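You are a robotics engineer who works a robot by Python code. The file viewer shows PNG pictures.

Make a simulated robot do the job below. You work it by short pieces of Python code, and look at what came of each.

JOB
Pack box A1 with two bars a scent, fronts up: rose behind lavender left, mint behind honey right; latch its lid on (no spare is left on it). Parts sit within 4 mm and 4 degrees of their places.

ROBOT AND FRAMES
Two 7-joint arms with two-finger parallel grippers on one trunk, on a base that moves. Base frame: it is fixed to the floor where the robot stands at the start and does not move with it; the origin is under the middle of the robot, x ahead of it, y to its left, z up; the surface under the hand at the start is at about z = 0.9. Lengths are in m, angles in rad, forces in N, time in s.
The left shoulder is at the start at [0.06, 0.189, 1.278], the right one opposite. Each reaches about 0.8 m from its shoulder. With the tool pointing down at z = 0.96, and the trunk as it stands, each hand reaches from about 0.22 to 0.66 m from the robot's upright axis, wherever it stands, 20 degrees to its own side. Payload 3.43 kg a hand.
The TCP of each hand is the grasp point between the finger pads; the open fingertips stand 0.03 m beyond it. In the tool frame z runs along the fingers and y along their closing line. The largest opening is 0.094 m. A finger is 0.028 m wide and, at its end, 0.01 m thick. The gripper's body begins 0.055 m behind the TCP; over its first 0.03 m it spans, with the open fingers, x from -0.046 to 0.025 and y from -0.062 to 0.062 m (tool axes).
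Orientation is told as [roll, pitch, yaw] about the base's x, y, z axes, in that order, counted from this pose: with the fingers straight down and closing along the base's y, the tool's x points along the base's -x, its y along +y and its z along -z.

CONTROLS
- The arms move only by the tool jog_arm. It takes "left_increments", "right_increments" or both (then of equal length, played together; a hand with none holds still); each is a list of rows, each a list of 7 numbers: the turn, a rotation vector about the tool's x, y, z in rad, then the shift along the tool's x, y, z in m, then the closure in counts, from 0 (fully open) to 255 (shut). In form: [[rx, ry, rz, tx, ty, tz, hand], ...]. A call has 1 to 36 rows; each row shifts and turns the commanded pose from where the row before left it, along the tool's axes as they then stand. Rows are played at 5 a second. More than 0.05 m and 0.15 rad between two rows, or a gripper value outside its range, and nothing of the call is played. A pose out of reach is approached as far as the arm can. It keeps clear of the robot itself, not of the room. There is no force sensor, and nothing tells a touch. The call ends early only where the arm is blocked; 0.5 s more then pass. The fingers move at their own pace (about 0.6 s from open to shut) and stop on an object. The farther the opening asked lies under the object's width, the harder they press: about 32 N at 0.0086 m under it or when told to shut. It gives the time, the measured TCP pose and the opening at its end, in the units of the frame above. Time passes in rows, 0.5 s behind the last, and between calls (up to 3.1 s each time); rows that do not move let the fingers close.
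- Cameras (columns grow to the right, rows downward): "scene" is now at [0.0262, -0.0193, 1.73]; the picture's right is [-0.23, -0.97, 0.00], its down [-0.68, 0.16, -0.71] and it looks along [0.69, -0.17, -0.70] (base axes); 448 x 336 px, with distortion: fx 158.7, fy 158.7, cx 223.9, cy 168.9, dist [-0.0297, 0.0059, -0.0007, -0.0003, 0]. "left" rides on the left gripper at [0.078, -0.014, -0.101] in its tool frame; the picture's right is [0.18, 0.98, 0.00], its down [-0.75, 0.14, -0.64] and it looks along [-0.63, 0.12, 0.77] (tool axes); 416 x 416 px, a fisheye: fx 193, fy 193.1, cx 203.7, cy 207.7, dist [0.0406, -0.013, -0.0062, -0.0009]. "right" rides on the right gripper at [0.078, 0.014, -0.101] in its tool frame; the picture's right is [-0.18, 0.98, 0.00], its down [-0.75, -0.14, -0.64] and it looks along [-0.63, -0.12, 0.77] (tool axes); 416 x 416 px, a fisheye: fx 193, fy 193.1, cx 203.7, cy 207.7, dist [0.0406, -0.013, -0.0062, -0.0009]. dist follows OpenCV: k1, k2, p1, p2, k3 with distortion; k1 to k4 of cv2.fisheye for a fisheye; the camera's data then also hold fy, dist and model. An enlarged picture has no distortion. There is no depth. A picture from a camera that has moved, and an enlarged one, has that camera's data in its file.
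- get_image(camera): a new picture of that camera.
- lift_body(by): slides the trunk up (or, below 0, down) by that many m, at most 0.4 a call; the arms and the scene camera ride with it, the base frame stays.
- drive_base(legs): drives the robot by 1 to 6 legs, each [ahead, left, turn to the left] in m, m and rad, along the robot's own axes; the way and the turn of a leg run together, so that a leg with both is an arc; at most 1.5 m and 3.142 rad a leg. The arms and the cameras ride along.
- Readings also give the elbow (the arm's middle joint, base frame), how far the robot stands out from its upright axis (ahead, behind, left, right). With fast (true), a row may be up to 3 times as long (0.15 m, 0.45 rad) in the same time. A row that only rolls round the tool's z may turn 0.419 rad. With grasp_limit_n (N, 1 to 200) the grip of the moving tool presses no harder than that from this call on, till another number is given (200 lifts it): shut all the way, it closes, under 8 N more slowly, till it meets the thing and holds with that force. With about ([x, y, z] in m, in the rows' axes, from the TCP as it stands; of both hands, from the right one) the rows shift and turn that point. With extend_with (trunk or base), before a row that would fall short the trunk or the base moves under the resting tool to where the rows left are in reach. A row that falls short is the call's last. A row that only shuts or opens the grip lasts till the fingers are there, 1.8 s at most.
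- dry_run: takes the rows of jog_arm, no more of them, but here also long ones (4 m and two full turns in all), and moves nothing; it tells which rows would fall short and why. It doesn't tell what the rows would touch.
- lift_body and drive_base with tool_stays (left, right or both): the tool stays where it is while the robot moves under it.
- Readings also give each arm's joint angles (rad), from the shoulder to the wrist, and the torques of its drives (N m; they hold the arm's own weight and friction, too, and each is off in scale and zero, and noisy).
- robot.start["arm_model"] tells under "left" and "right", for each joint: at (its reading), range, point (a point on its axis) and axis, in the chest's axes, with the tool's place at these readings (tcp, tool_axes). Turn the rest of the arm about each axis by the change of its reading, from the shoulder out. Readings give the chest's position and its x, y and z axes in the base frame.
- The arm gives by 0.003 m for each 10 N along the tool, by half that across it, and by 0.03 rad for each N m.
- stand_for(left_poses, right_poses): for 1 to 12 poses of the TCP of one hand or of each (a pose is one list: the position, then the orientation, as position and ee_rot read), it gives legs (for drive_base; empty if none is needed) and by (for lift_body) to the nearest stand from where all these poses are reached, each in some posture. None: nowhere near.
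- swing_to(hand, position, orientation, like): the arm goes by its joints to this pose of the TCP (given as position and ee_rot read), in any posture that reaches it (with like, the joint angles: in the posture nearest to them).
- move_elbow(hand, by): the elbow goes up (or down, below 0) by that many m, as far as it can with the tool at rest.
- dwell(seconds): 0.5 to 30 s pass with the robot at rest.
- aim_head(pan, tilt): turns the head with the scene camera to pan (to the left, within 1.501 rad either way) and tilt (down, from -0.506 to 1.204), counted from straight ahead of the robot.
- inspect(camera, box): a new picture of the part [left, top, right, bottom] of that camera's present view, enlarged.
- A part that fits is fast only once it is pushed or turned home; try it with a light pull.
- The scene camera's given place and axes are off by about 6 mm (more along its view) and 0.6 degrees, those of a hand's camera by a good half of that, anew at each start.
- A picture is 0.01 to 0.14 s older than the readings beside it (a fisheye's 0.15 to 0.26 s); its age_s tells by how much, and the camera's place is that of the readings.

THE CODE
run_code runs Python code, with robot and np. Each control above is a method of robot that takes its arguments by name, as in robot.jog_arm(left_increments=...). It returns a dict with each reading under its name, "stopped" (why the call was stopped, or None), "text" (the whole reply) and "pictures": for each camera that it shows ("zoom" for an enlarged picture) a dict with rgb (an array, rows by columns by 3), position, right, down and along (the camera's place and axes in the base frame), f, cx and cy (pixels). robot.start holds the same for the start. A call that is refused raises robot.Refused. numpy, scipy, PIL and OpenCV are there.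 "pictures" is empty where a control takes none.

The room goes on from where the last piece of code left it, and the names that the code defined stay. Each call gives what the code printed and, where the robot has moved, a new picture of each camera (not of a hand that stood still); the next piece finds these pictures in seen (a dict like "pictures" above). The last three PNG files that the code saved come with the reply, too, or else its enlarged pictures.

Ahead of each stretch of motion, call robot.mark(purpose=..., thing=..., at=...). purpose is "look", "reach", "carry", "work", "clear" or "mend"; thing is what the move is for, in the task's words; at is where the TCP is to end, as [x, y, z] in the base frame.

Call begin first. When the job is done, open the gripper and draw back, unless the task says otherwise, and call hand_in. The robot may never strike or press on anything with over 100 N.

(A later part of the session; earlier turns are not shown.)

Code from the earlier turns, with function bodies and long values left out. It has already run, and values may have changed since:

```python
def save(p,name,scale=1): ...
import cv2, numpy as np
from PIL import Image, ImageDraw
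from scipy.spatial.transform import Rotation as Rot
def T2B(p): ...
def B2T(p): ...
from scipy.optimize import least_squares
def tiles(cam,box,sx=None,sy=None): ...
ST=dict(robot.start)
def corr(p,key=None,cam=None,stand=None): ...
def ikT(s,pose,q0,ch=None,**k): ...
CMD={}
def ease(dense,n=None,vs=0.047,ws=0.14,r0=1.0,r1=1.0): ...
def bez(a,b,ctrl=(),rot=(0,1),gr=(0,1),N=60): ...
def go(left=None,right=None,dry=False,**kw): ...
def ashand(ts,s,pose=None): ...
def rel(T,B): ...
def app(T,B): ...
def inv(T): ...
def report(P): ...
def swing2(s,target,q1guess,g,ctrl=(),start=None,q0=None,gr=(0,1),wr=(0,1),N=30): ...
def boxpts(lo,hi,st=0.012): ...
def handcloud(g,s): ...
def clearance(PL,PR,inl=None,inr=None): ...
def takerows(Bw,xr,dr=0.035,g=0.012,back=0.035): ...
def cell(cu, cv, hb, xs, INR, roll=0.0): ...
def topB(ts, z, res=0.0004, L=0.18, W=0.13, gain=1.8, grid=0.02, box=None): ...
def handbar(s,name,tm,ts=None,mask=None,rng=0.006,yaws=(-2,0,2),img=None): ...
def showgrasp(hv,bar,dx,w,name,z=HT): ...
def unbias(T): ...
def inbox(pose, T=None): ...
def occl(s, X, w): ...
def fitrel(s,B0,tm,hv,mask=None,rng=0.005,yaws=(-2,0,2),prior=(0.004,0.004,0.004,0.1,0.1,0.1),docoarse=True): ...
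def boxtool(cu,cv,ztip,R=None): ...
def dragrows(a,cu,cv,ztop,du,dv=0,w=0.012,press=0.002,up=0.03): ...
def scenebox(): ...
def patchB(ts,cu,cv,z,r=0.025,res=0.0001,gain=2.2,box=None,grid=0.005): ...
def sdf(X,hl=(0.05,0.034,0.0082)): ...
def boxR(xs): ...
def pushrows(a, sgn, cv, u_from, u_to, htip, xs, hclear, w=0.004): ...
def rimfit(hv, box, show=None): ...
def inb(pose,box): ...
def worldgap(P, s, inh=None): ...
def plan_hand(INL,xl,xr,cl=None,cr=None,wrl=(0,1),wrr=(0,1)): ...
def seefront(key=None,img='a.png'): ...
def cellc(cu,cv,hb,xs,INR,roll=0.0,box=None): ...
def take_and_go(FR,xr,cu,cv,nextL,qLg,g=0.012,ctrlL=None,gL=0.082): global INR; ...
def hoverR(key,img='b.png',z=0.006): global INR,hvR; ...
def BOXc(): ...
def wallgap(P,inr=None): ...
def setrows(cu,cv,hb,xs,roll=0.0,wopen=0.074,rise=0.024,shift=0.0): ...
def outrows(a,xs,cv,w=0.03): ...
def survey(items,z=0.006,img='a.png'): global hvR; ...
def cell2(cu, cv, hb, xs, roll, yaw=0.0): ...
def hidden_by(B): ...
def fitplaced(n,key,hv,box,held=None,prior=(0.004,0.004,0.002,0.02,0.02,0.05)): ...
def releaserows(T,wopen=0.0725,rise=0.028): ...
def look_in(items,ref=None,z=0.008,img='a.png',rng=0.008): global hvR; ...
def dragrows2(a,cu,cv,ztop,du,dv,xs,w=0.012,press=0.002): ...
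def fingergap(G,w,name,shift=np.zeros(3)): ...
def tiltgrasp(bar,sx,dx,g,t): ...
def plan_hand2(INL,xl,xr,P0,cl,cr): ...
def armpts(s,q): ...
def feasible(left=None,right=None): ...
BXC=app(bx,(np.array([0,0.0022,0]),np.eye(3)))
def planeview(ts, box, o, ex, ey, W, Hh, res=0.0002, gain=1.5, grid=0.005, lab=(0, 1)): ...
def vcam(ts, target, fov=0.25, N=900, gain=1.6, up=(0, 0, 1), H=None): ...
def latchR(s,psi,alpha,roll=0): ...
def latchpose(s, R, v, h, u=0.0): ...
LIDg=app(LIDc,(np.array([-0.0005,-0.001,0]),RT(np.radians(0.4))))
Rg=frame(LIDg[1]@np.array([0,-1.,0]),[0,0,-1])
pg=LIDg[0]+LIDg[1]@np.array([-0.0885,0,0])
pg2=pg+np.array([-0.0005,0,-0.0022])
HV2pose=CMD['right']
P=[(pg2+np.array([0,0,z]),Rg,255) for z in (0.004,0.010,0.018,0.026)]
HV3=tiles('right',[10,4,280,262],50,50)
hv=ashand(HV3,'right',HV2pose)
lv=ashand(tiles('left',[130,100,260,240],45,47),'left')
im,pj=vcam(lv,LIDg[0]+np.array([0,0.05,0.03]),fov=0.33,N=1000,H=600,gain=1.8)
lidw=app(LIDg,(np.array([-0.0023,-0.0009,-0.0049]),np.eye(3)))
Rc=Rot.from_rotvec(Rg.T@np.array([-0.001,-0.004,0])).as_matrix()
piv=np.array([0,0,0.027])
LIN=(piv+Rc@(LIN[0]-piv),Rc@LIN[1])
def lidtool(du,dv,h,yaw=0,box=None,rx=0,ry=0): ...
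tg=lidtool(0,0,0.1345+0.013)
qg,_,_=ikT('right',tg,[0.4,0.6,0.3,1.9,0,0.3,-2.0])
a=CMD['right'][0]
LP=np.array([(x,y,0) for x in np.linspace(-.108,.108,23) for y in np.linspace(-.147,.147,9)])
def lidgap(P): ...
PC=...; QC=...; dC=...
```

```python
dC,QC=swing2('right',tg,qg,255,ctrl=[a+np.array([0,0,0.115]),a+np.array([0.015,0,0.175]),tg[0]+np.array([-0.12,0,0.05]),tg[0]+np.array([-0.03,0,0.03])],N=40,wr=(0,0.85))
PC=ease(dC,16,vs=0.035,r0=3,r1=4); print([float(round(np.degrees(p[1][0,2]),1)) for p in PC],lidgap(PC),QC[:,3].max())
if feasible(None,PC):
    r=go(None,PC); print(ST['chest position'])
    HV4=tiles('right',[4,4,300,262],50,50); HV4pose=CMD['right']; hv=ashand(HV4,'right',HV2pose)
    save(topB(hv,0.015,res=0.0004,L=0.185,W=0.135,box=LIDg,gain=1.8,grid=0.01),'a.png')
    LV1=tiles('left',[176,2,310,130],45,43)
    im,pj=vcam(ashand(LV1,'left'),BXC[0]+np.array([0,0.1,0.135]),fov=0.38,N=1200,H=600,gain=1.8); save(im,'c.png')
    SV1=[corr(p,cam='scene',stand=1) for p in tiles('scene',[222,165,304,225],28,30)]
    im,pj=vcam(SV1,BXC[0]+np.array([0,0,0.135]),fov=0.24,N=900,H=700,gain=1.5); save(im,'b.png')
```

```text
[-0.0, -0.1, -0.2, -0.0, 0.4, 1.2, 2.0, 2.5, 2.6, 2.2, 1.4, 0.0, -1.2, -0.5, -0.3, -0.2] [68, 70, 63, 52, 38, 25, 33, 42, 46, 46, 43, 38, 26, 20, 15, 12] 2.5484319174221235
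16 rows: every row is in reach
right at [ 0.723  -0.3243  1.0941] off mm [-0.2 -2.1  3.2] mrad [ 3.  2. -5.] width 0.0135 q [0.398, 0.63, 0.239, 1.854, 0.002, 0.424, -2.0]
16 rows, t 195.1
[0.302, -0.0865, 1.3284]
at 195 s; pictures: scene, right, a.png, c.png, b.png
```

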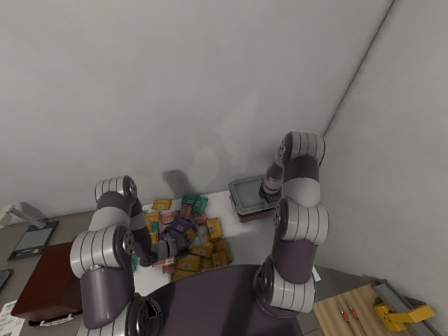

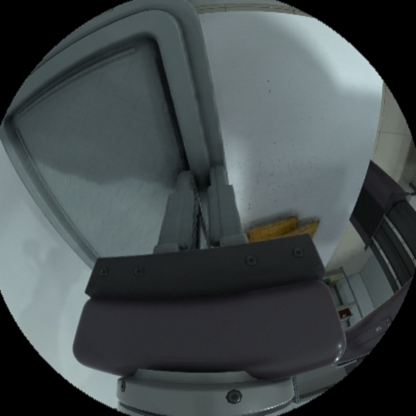

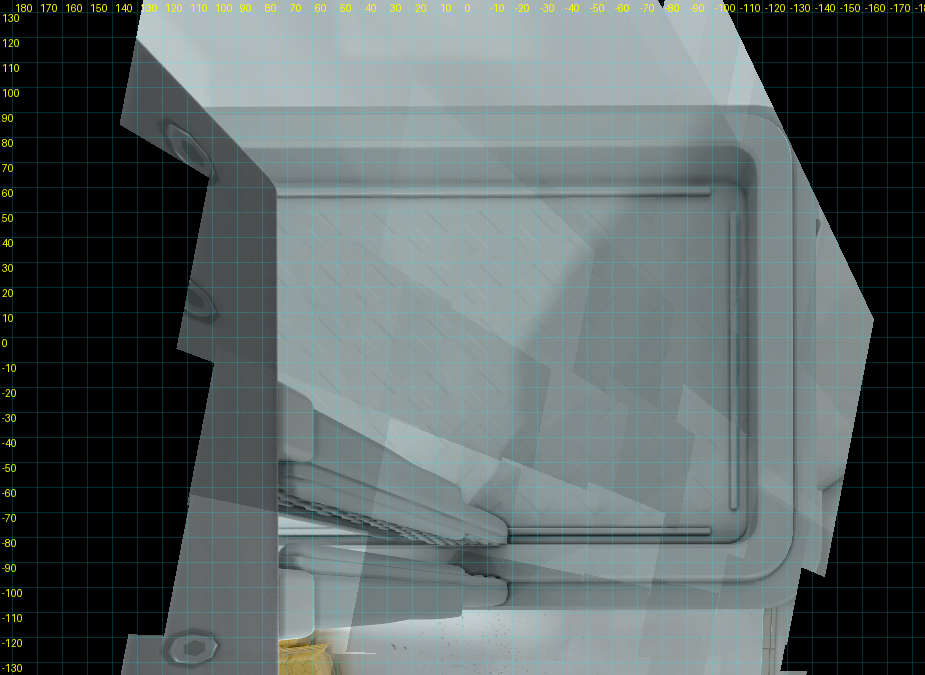

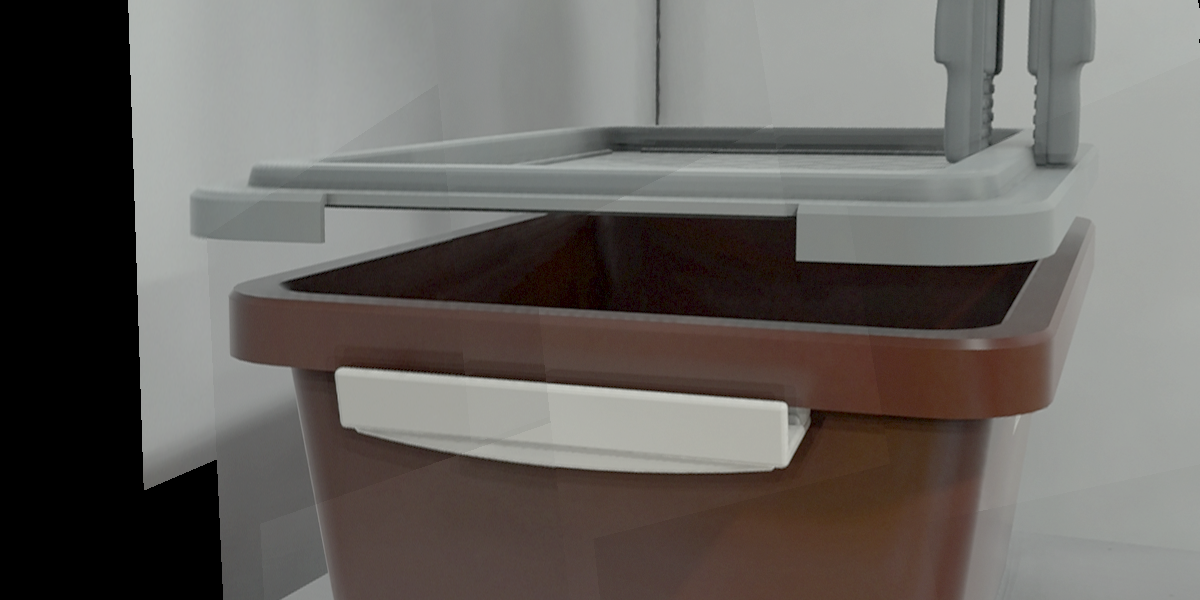

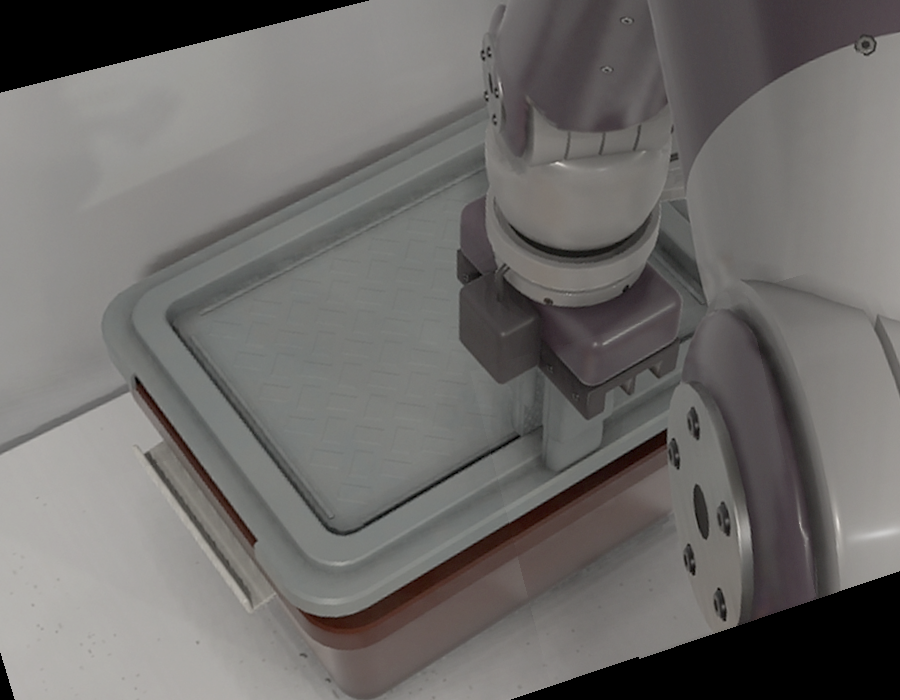

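```python
def rrect(a,b,rc,n=14,m=16):
    pts=[]
    for k,(sx,sy) in enumerate(((1,1),(-1,1),(-1,-1),(1,-1))):
        for t in np.linspace(0,np.pi/2,n): pts.append((sx*(a-rc)+rc*np.cos(t+k*np.pi/2),sy*(b-rc)+rc*np.sin(t+k*np.pi/2)))
    pts=np.array(pts); out=[]
    for i in range(len(pts)):
        p,q=pts[i],pts[(i+1)%len(pts)]; k=m if np.linalg.norm(p-q)>0.02 else 1
        out+=[p+(q-p)*j/k for j in range(k)]
    return np.array(out)
def W3(F,xy,z): return np.c_[xy,np.full(len(xy),z)]@F[1].T+F[0]
def overlay(im,pj,items,name):
    I=Image.fromarray(im); d=ImageDraw.Draw(I,'RGBA')
    for X,c in items:
        for x,y in pj(X): d.ellipse([x-1.2,y-1.2,x+1.2,y+1.2],fill=c)
    I.save(name)
lv=ashand(LV1,'left'); imL,pjL=vcam(lv,BXC[0]+np.array([0,0.1,0.135]),fov=0.33,N=1500,H=640,gain=1.5)
imS,pjS=vcam(SV1,BXC[0]+np.array([-0.02,0.06,0.135]),fov=0.17,N=1100,H=1000,gain=1.3)
Lw=app(CMD['right'][:2],LIN)
RB=rrect(0.1035,0.143,0.024); RL=rrect(0.108,0.147,0.028)
items=[(W3(BXC,RB,0.1335),'yellow'),(W3(BXC,RB,0.1155),'yellow'),(W3(Lw,RL,0),'cyan'),(W3(Lw,RL,0.0125),'cyan')]
overlay(imL,pjL,items,'a.png'); overlay(imS,pjS,items,'b.png'); print(B2T(lv[0]['position']))
```

```text
[0.66679953 0.13199294 1.09570193]
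at 195 s; pictures: a.png, b.png
```

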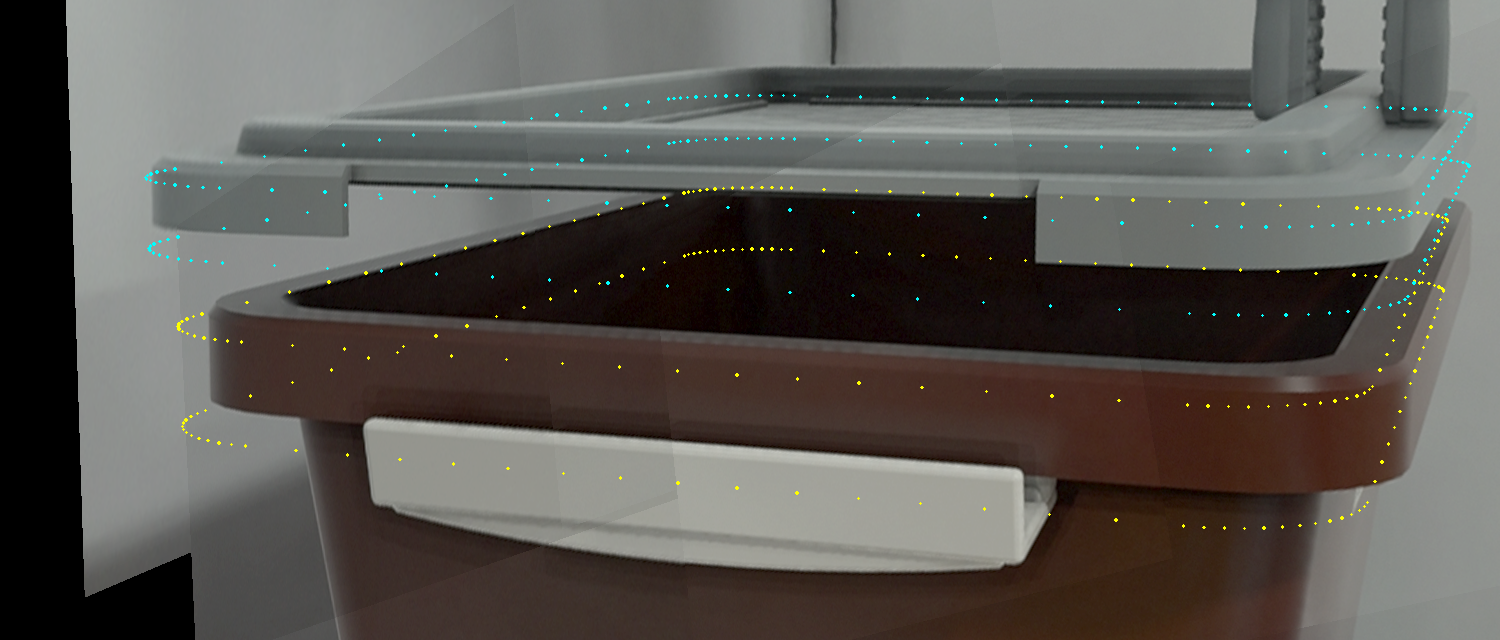

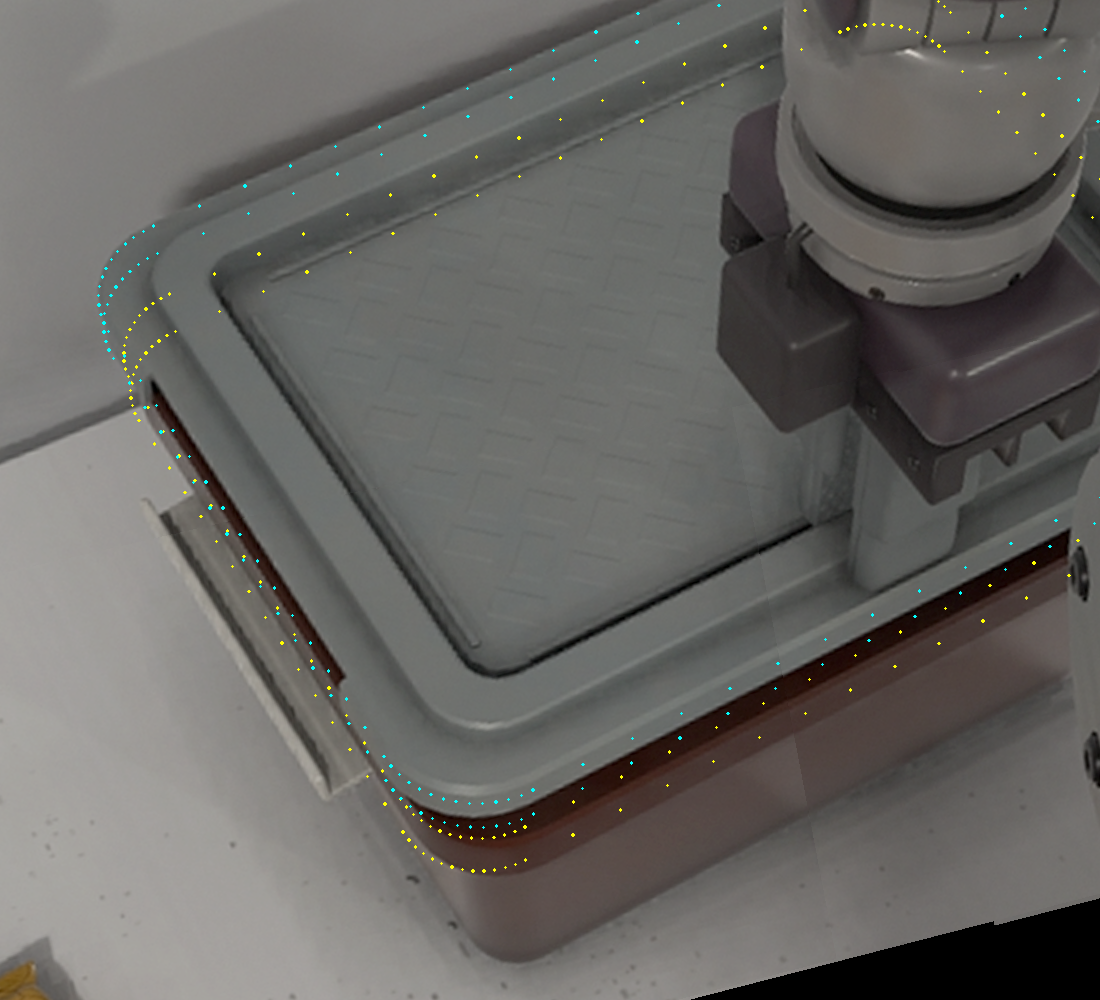

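```python
from scipy.ndimage import map_coordinates, gaussian_filter
def snap(im,poly,n,w=5,sig=1.2):
    poly=np.array(poly,float); L=np.r_[0,np.cumsum(np.linalg.norm(np.diff(poly,axis=0),axis=1))]; t=np.linspace(0,L[-1],n)
    P=np.c_[np.interp(t,L,poly[:,0]),np.interp(t,L,poly[:,1])]; T_=np.gradient(P,axis=0); T_/=np.linalg.norm(T_,axis=1,keepdims=True); N=np.c_[-T_[:,1],T_[:,0]]
    d=np.arange(-w-3,w+3.01,0.25); acc=0; I=im.astype(np.float32)
    for o in range(-4,5):
        X=P[:,None]+N[:,None]*d[None,:,None]+T_[:,None]*o; acc=acc+np.stack([map_coordinates(I[...,c],[X[...,1],X[...,0]],order=1) for c in range(3)],-1)
    g=np.linalg.norm(gaussian_filter(np.gradient(acc,axis=1),(0,sig*4,0)),axis=-1); k=g[:,12:-12].argmax(1)+12
    return P+N*d[k][:,None]
EL={'b_bot':np.vstack([snap(imL,[(225,408),(255,413),(292,418)],4),snap(imL,[(1075,481),(1150,487),(1250,492),(1300,492)],6),snap(imL,[(1380,483),(1402,475)],3),snap(imL,[(1416,452),(1462,303)],6)]),
 'b_in':np.vstack([snap(imL,[(320,307),(600,324),(900,343),(1230,362)],12),snap(imL,[(1345,338),(1383,268)],4),snap(imL,[(310,290),(500,240),(640,202)],6)]),
 'b_silL':snap(imL,[(210,325),(211,392)],4),'b_silR':snap(imL,[(1472,220),(1469,275)],4),
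 'l_bot':np.vstack([snap(imL,[(165,229),(215,232),(338,236)],6),snap(imL,[(1046,262),(1150,268),(1250,270),(1350,265),(1398,258)],10),snap(imL,[(1416,244),(1436,210)],3)]),
 'l_n1':snap(imL,[(349,192),(348,228)],3),'l_n2':snap(imL,[(1036,205),(1036,255)],3),'l_silL':snap(imL,[(153,175),(153,220)],3),
 'l_silR':snap(imL,[(1477,110),(1475,140)],3,w=4)}
I=Image.fromarray(imL); d=ImageDraw.Draw(I)
for k,P in EL.items():
    for x,y in P: d.ellipse([x-1.5,y-1.5,x+1.5,y+1.5],fill='yellow' if k[0]=='b' else 'cyan')
I.save('a.png')
save((255*(imL[60:330,1250:1500]/255.)**0.8).astype(np.uint8),'b.png',4)
x=imS[560:1000,250:800].astype(float); save(np.clip((x-30)*2.0,0,255).astype(np.uint8),'c.png',2)
```

```text
at 195 s; pictures: a.png, b.png, c.png
```

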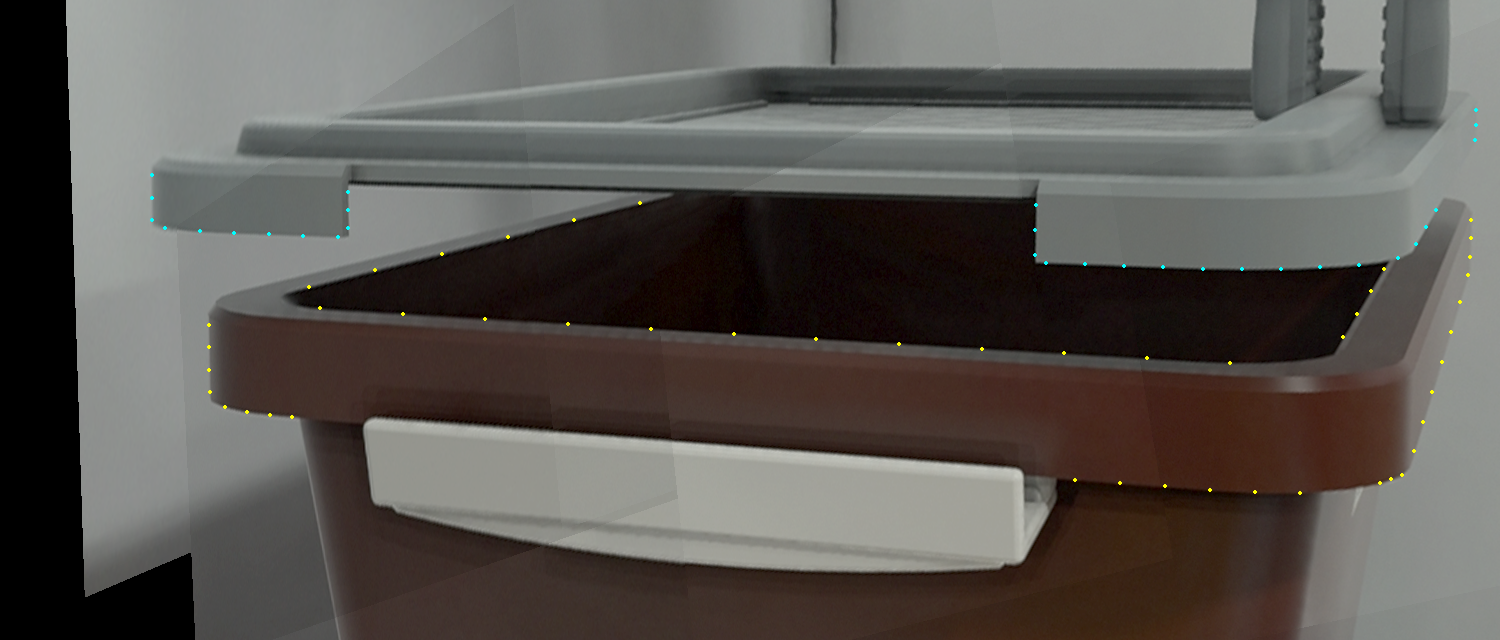

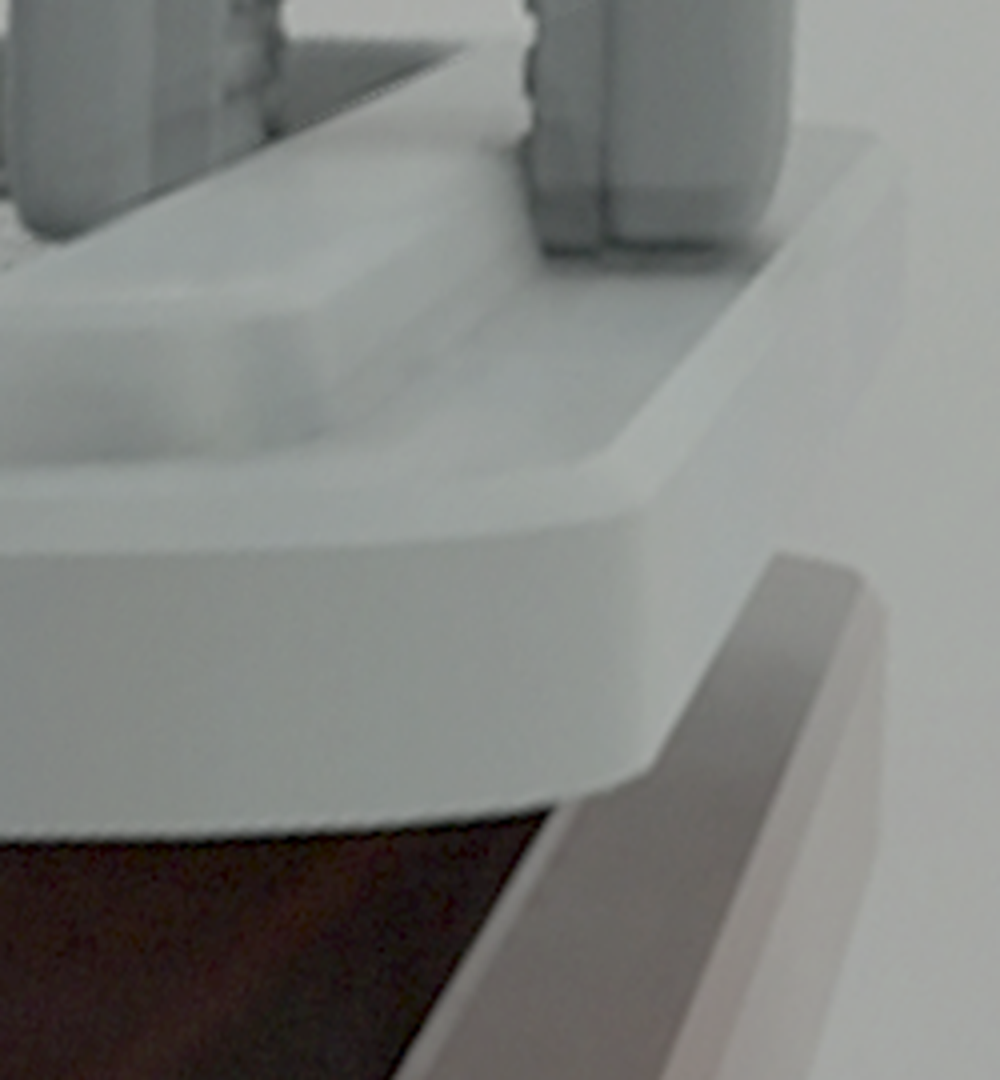

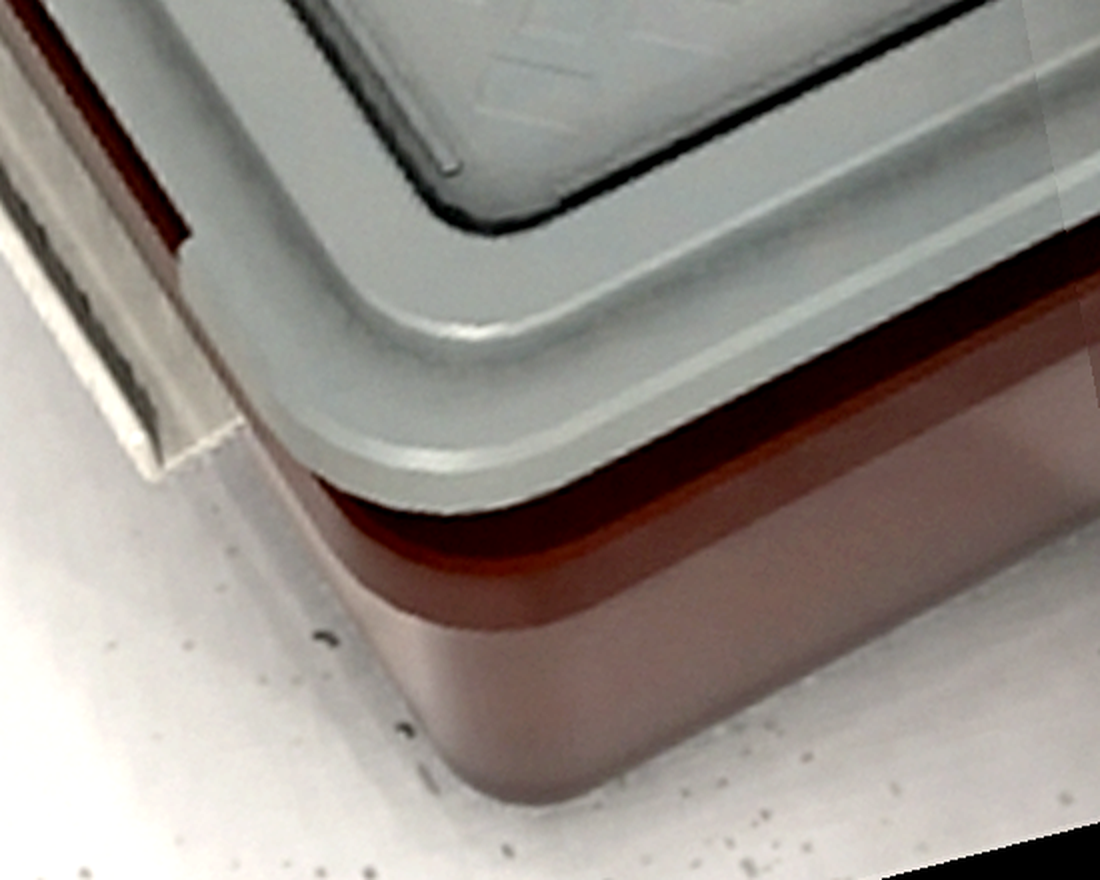

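```python
ES={'l_bot':snap(imS,[(410,799),(440,812.5),(475,817.5),(510,811.5),(600,766),(795,671),(1060,536)],24),
 'b_top':snap(imS,[(450,836),(490,846.5),(530,839),(650,777.5),(795,701.5)],10,w=2),
 'b_bot':np.vstack([snap(imS,[(378,778),(402,818),(425,847.5),(460,870),(495,876),(530,868.5),(650,807.5),(795,733.5),(1050,602)],26,w=4),snap(imS,[(146,415),(188,486)],4,w=6)]),
 'l_top':snap(imS,[(150,226),(115,252),(100,290),(104,325)],6,w=4),
 'l_notch':snap(imS,[(162,392),(340,669)],8,w=3)}
I=Image.fromarray(imS); d=ImageDraw.Draw(I)
for k,P in ES.items():
    for x,y in P: d.ellipse([x-1.5,y-1.5,x+1.5,y+1.5],fill='yellow' if k[0]=='b' else 'cyan')
I.save('b.png')
def pdist(P,C):
    A=C; Bq=np.roll(C,-1,0); D=Bq-A; t=np.clip(((P[:,None]-A)*D).sum(-1)/np.maximum((D*D).sum(-1),1e-12),0,1); Q=A+t[...,None]*D; dd=np.linalg.norm(P[:,None]-Q,axis=-1); k=dd.argmin(1); i=np.arange(len(P))
    v=P-Q[i,k]; return np.sign(D[k,0]*v[:,1]-D[k,1]*v[:,0])*dd[i,k]
SH0=dict(a=0.1035,b=0.143,rc=0.024,zb=0.1165,w=0.012,la=0.108,lb=0.147,lrc=0.028,nw=0.0575,lz=0.0115,nb=0.1425)
SHS=dict(a=0.0004,b=0.0005,rc=0.003,zb=0.002,w=0.001,la=0.0007,lb=0.0007,lrc=0.003,nw=0.002,lz=0.001,nb=0.003); SK=list(SH0)
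def pose6(x): return (np.array(x[:3]),Rot.from_rotvec(x[3:6]).as_matrix())
def curves(sh,Bf,Lf):
    RB=rrect(sh['a'],sh['b'],sh['rc'],m=2); RL=rrect(sh['la'],sh['lb'],sh['lrc'],m=2); n=sh['nw']
    seg=lambda F,p,q: np.array([p,q])@F[1].T+F[0]
    return {'b_bot':W3(Bf,RB,sh['zb']),'b_top':W3(Bf,rrect(sh['a']-.0005,sh['b']-.0005,sh['rc'],m=2),0.134),'b_in':W3(Bf,rrect(sh['a']-sh['w'],sh['b']-sh['w'],0.012,m=2),0.1345),'b_sil':W3(Bf,RB,0.125),
      'l_bot':W3(Lf,RL,0),'l_top':W3(Lf,RL,sh['lz']),'l_sil':W3(Lf,RL,0.005),'l_n1':seg(Lf,(n,sh['lb'],-0.01),(n,sh['lb'],0.02)),'l_n2':seg(Lf,(-n,sh['lb'],-0.01),(-n,sh['lb'],0.02)),'l_notch':seg(Lf,(-.07,sh['nb'],sh['lz']),(.07,sh['nb'],sh['lz']))}
def eres(E,pj,C):
    out={}
    for k,P in E.items():
        if 'sil' in k:
            c=pj(C[k[:5]]); x=c[:,0].min() if k[-1]=='L' else c[:,0].max(); out[k]=np.array([P[:,0].mean()-x])*2
        elif k in('l_n1','l_n2','l_notch'):
            c=pj(C[k]); D=c[1]-c[0]; D/=np.linalg.norm(D); out[k]=(P-c[0])@np.array([-D[1],D[0]])
        else: out[k]=pdist(P,pj(C[k]))
    return out
def jointfit(views,l0,x0s,verbose=True,tilt=0.02):
    nv=len(views)
    def parts(x):
        sh={k:SH0[k]+x[6+6*nv+i] for i,k in enumerate(SK)}; out=[]
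        for j,(E,pj,sg) in enumerate(views):
            Bf=app(BXC,pose6(x[6+6*j:12+6*j])); Bf=app(app(BXC,(np.array([0,0,.13]),np.eye(3))),app(pose6(x[6+6*j:12+6*j]),(np.array([0,0,-.13]),np.eye(3))))
            out.append(eres(E,pj,curves(sh,Bf,app(Bf,pose6(x[:6])))))
        return out,sh
    def f(x):
        o,sh=parts(x); r=[np.concatenate(list(e.values()))/v[2] for e,v in zip(o,views)]
        for j in range(nv): r+=[x[6+6*j:9+6*j]/0.006,x[9+6*j:12+6*j]/0.008]
        return np.concatenate(r+[x[6+6*nv:]/np.array([SHS[k] for k in SK]),x[3:5]/tilt])
    x=np.r_[l0,np.concatenate(x0s),np.zeros(len(SK))]; r=least_squares(f,x,loss='soft_l1',x_scale=0.001); x=r.x; cov=np.linalg.inv(r.jac.T@r.jac); o,sh=parts(x)
    print('lid on box mm',(x[:3]*1e3).round(1),'deg',np.degrees(x[3:6]).round(2),'sd',(np.sqrt(np.diag(cov))[:6]*1e3).round(1))
    if verbose:
        for j in range(nv): print('box in view',(x[6+6*j:12+6*j]*1e3).round(1),{k:round(float(np.sqrt((v**2).mean())),1) for k,v in o[j].items()})
        print({k:round(v*1e3,1) for k,v in sh.items()})
    return x,sh
xj,sh=jointfit([(EL,pjL,0.8),(ES,pjS,1.0)],[0.004,0,0.150,0,0,0],[[-0.005,0,0.005,0,0,0],[-0.002,0,0,0,0,0]])
_=jointfit([(EL,pjL,0.8)],xj[:6],[xj[6:12]]); _=jointfit([(ES,pjS,1.0)],xj[:6],[xj[12:18]])
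```

```text
lid on box mm [  3.9   1.1 150. ] deg [ 0.06  0.61 -0.23] sd [0.1 0.9 0.4 2.7 0.7 0.8]
box in view [-4.8 -2.   3.3 -2.1 -0.9  0.6] {'b_bot': 0.5, 'b_in': 0.3, 'b_silL': 0.2, 'b_silR': 0.5, 'l_bot': 0.4, 'l_n1': 0.4, 'l_n2': 0.2, 'l_silL': 0.2, 'l_silR': 0.1}
box in view [-6.2 -0.5  4.5 -3.4  7.6 -2.1] {'l_bot': 0.4, 'b_top': 2.8, 'b_bot': 0.3, 'l_top': 1.0, 'l_notch': 0.2}
{'a': np.float64(104.4), 'b': np.float64(142.9), 'rc': np.float64(25.8), 'zb': np.float64(117.8), 'w': np.float64(12.0), 'la': np.float64(107.7), 'lb': np.float64(147.0), 'lrc': np.float64(27.1), 'nw': np.float64(56.9), 'lz': np.float64(11.2), 'nb': np.float64(144.5)}
lid on box mm [  5.1  -2.7 149.5] deg [-0.    0.6  -0.21] sd [0.9 2.6 0.8 5.  0.7 1.2]
box in view [-5.8  1.   3.7 -0.9 -0.8  0.4] {'b_bot': 0.3, 'b_in': 0.2, 'b_silL': 0.1, 'b_silR': 0.5, 'l_bot': 0.3, 'l_n1': 0.4, 'l_n2': 0.1, 'l_silL': 0.1, 'l_silR': 0.0}
{'a': np.float64(103.6), 'b': np.float64(142.9), 'rc': np.float64(26.5), 'zb': np.float64(117.8), 'w': np.float64(11.8), 'la': np.float64(108.1), 'lb': np.float64(147.0), 'lrc': np.float64(27.2), 'nw': np.float64(57.1), 'lz': np.float64(11.5), 'nb': np.float64(142.5)}
lid on box mm [  9.3   0.6 144.4] deg [ 0.34 -0.01 -0.12] sd [ 6.3  2.4 10.8 10.8 17.2  5.1]
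box in view [-5.3 -1.4 -0.2  1.9  1.8 -0.3] {'l_bot': 0.3, 'b_top': 1.5, 'b_bot': 0.4, 'l_top': 0.4, 'l_notch': 0.1}
{'a': np.float64(103.6), 'b': np.float64(143.0), 'rc': np.float64(25.0), 'zb': np.float64(119.1), 'w': np.float64(12.0), 'la': np.float64(108.0), 'lb': np.float64(146.9), 'lrc': np.float64(28.8), 'nw': np.float64(57.5), 'lz': np.float64(11.3), 'nb': np.float64(143.9)}
at 195 s; pictures: b.png
```

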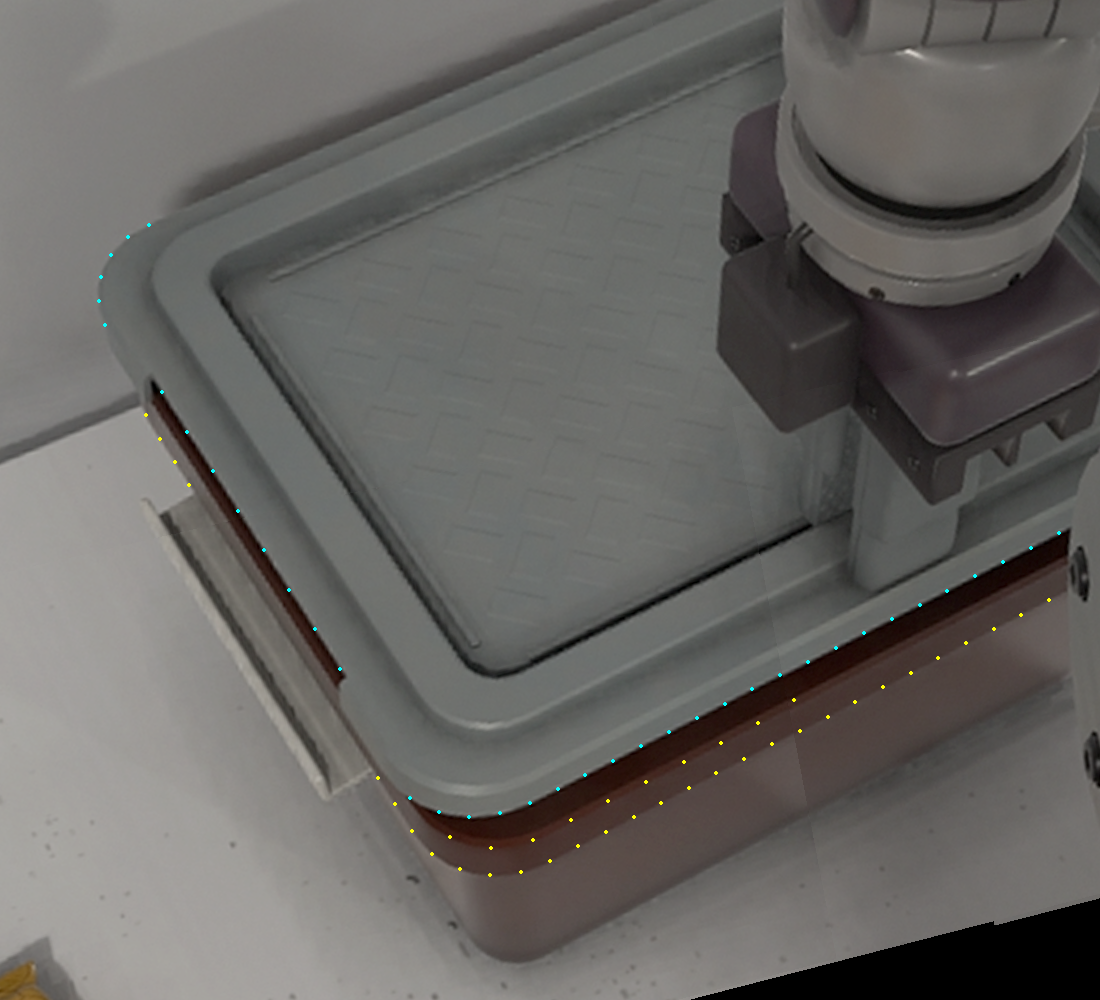

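```python
ES2={k:v for k,v in ES.items() if k!='b_top'}
xj,sh=jointfit([(EL,pjL,0.8),(ES2,pjS,1.0)],xj[:6],[xj[6:12],xj[12:18]])
LCUR=app(BXC,pose6(xj[:6]))   # where the lid is, if the box is taken to stand at BXC
def relid(cur,du,dv,h):
    want=app(BXC,(np.array([du,dv,h]),np.eye(3))); return app(app(want,inv(cur)),CMD['right'][:2])
cur=(LCUR[0]-BXC[1]@np.array([0,xj[1]*0.5,0]),LCUR[1]); t2=relid(cur,0,0,0.1375); print((t2[0]-CMD['right'][0])*1e3)
P=ease(bez(CMD['right'],t2+(255,),rot=(0,0.7)),3,r0=1,r1=2)
r=go(None,P); print(ST['chest position'])
def lidviews():
    global LV1,SV1,imL,pjL,imS,pjS
    LV1=tiles('left',[176,2,310,130],45,43); SV1=[corr(p,cam='scene',stand=1) for p in tiles('scene',[222,165,280,225],29,30)]
    imL,pjL=vcam(ashand(LV1,'left'),BXC[0]+np.array([0,0.1,0.135]),fov=0.33,N=1500,H=640,gain=1.5)
    imS,pjS=vcam(SV1,BXC[0]+np.array([-0.02,0.06,0.135]),fov=0.17,N=1100,H=1000,gain=1.3)
lidviews(); save(imL,'a.png'); save(imS,'b.png')
```

```text
lid on box mm [  3.8   1.3 150. ] deg [ 0.09  0.59 -0.2 ] sd [0.1 0.9 0.4 2.6 0.7 0.8]
box in view [-4.8 -2.   3.2 -1.7 -0.7  0.2] {'b_bot': 0.3, 'b_in': 0.3, 'b_silL': 0.1, 'b_silR': 0.5, 'l_bot': 0.3, 'l_n1': 0.4, 'l_n2': 0.2, 'l_silL': 0.2, 'l_silR': 0.0}
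box in view [-6.3 -0.5  4.6 -2.5 10.5 -2.7] {'l_bot': 0.3, 'b_bot': 0.4, 'l_top': 0.9, 'l_notch': 0.2}
{'a': np.float64(104.5), 'b': np.float64(142.9), 'rc': np.float64(26.0), 'zb': np.float64(117.7), 'w': np.float64(11.9), 'la': np.float64(107.7), 'lb': np.float64(146.9), 'lrc': np.float64(27.2), 'nw': np.float64(56.9), 'lz': np.float64(11.3), 'nb': np.float64(144.4)}
[ -4.20055096  -1.05199252 -13.39082719]
right at [ 0.7177 -0.3253  1.0806] off mm [-1.4 -2.1  3.1] mrad [-1.  1. -2.] width 0.0135 q [0.408, 0.642, 0.264, 1.866, 0.007, 0.363, -2.021]
3 rows, t 196.0
[0.3018, -0.0865, 1.3284]
at 196 s; pictures: scene, right, a.png, b.png
```

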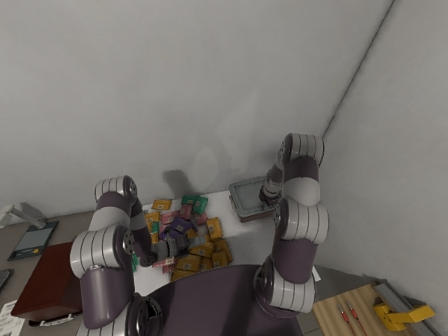

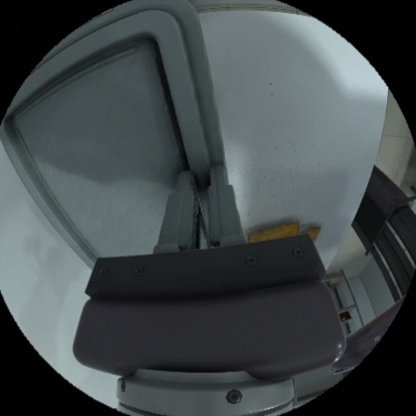

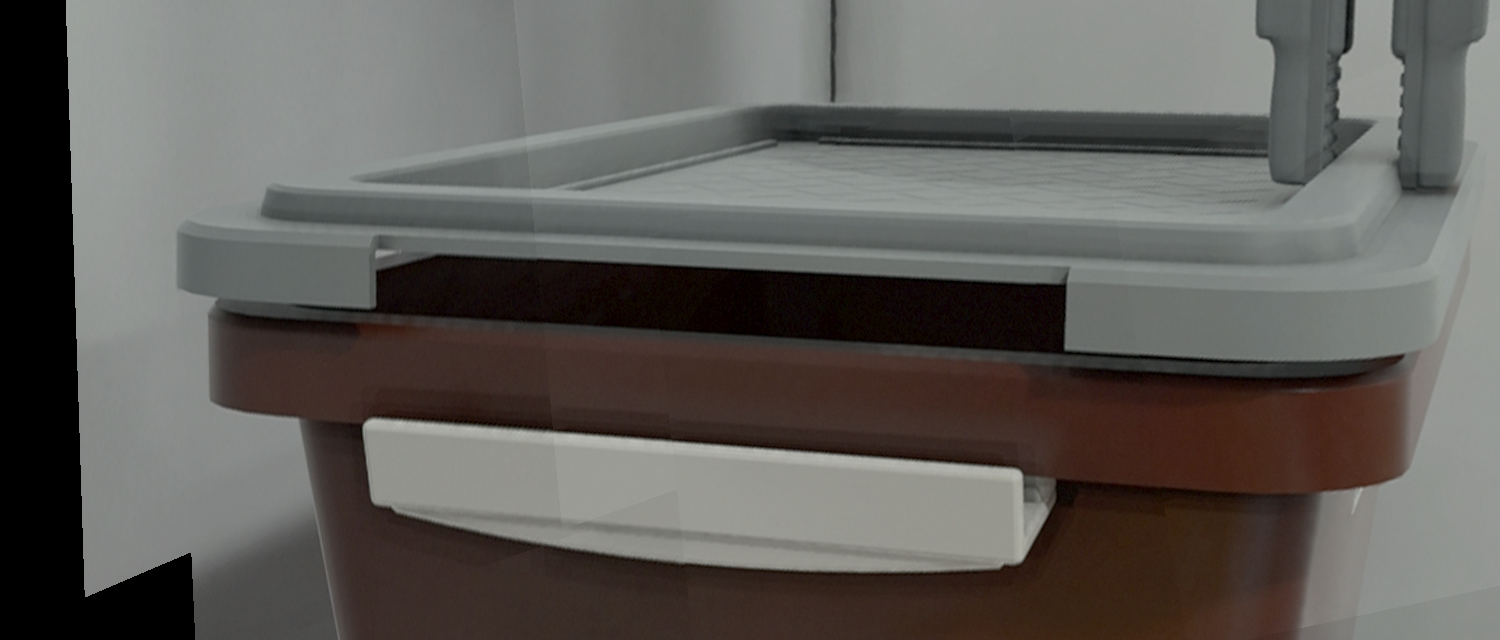

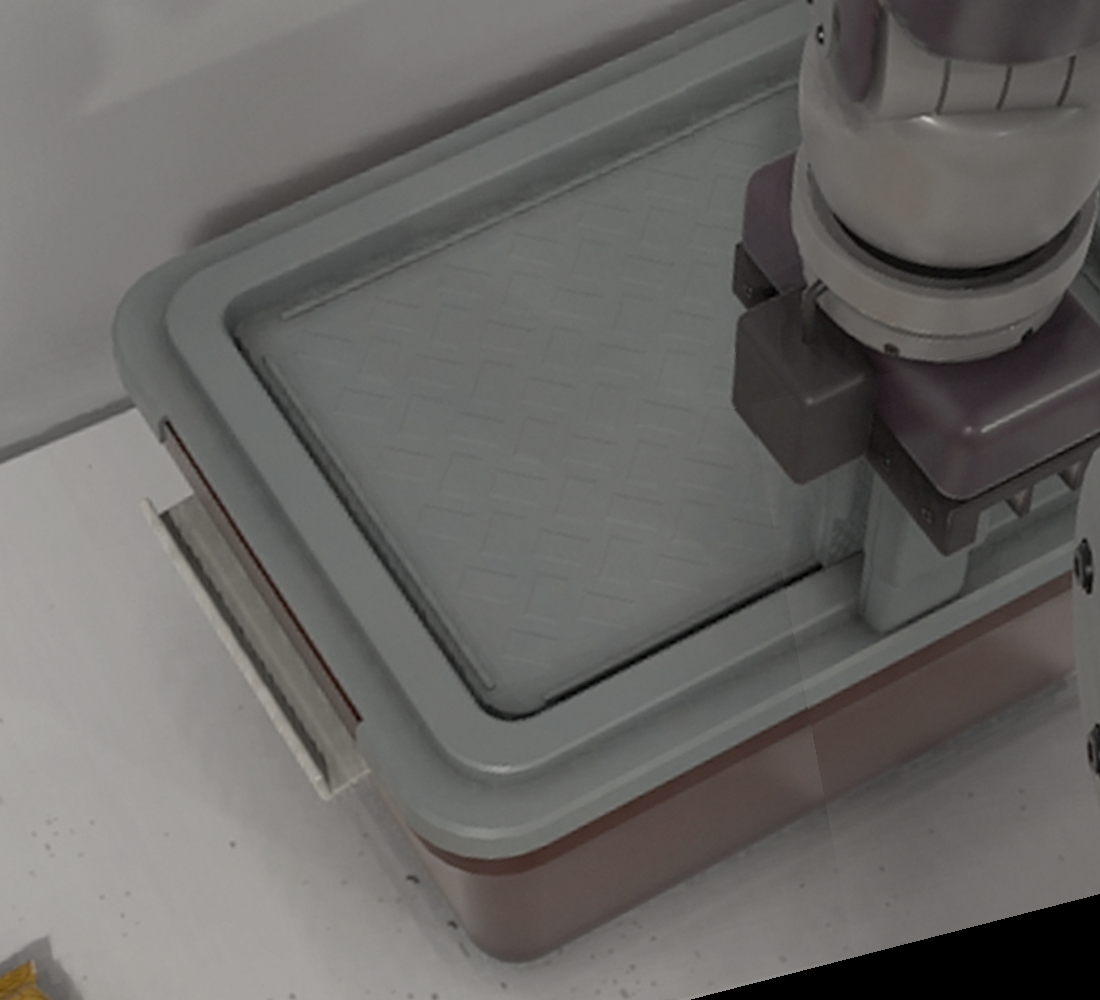

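```python
EL3={'b_bot':np.vstack([snap(imL,[(225,408),(255,413),(292,418)],4),snap(imL,[(1075,481),(1150,487),(1250,492),(1300,492)],6),snap(imL,[(1380,483),(1402,475)],3),snap(imL,[(1416,452),(1462,303)],6)]),
 'b_in':snap(imL,[(420,313),(600,324),(900,343),(1230,362)],10),'b_silL':snap(imL,[(210,325),(211,392)],4),'b_silR':EL['b_silR'],
 'l_bot':np.vstack([snap(imL,[(186,291),(215,296),(290,303),(365,308)],6,w=3),snap(imL,[(1080,351),(1150,355),(1250,360),(1330,360),(1400,354)],10,w=3),snap(imL,[(1440,335),(1466,268)],4,w=4)]),
 'l_n1':snap(imL,[(375,265),(375,300)],3),'l_n2':snap(imL,[(1066,292),(1066,342)],3),'l_silL':snap(imL,[(177,240),(177,282)],3)}
ES3={'l_bot':snap(imS,[(425,838),(455,853),(490,859),(525,853),(600,816),(795,716),(1055,583)],24,w=4),
 'b_bot':np.vstack([snap(imS,[(378,778),(396,808)],3,w=4),snap(imS,[(440,860),(460,870),(495,876),(530,868.5),(650,807.5),(795,733.5),(1050,602)],22,w=3),snap(imS,[(168,452),(188,486)],3,w=4)]),
 'l_top':snap(imS,[(165,265),(130,290),(113,325),(116,360)],6,w=4),'l_notch':snap(imS,[(176,432),(355,708)],8,w=3)}
for im,E,n in ((imL,EL3,'a.png'),(imS,ES3,'b.png')):
    I=Image.fromarray(im); d=ImageDraw.Draw(I)
    for k,P in E.items():
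        for x,y in P: d.ellipse([x-1.5,y-1.5,x+1.5,y+1.5],fill='yellow' if k[0]=='b' else 'cyan')
    I.save(n)
xk,sh=jointfit([(EL3,pjL,0.8),(ES3,pjS,1.0)],[0,0,0.137,0,0,0],[xj[6:12],xj[12:18]])
_=jointfit([(EL3,pjL,0.8)],xk[:6],[xk[6:12]])
```

```text
lid on box mm [  0.4   1.7 135.7] deg [ 0.99 -0.08  0.45] sd [0.4 1.  1.1 7.2 0.9 3.1]
box in view [-5.6  1.   3.3  1.2 -0.5 -0. ] {'b_bot': 0.3, 'b_in': 1.9, 'b_silL': 0.0, 'b_silR': 0.0, 'l_bot': 2.0, 'l_n1': 2.6, 'l_n2': 0.3, 'l_silL': 0.4}
box in view [ -1.   -2.3  -5.    8.6 -35.6   3.8] {'l_bot': 0.4, 'b_bot': 1.2, 'l_top': 1.1, 'l_notch': 0.2}
{'a': np.float64(103.7), 'b': np.float64(143.0), 'rc': np.float64(26.7), 'zb': np.float64(117.8), 'w': np.float64(11.9), 'la': np.float64(106.6), 'lb': np.float64(146.9), 'lrc': np.float64(28.2), 'nw': np.float64(56.1), 'lz': np.float64(10.2), 'nb': np.float64(143.7)}
lid on box mm [  0.7  -3.6 139.9] deg [-1.    0.04 -0.3 ] sd [ 1.2  2.6  2.3 15.5  1.4  6.4]
box in view [-5.8  1.   3.4  1.  -0.4  0.2] {'b_bot': 0.3, 'b_in': 1.8, 'b_silL': 0.0, 'b_silR': 0.1, 'l_bot': 1.8, 'l_n1': 2.4, 'l_n2': 0.4, 'l_silL': 0.3}
{'a': np.float64(103.6), 'b': np.float64(143.0), 'rc': np.float64(26.1), 'zb': np.float64(117.9), 'w': np.float64(12.0), 'la': np.float64(108.0), 'lb': np.float64(147.0), 'lrc': np.float64(26.1), 'nw': np.float64(57.3), 'lz': np.float64(11.5), 'nb': np.float64(142.5)}
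at 196 s; pictures: a.png, b.png
```

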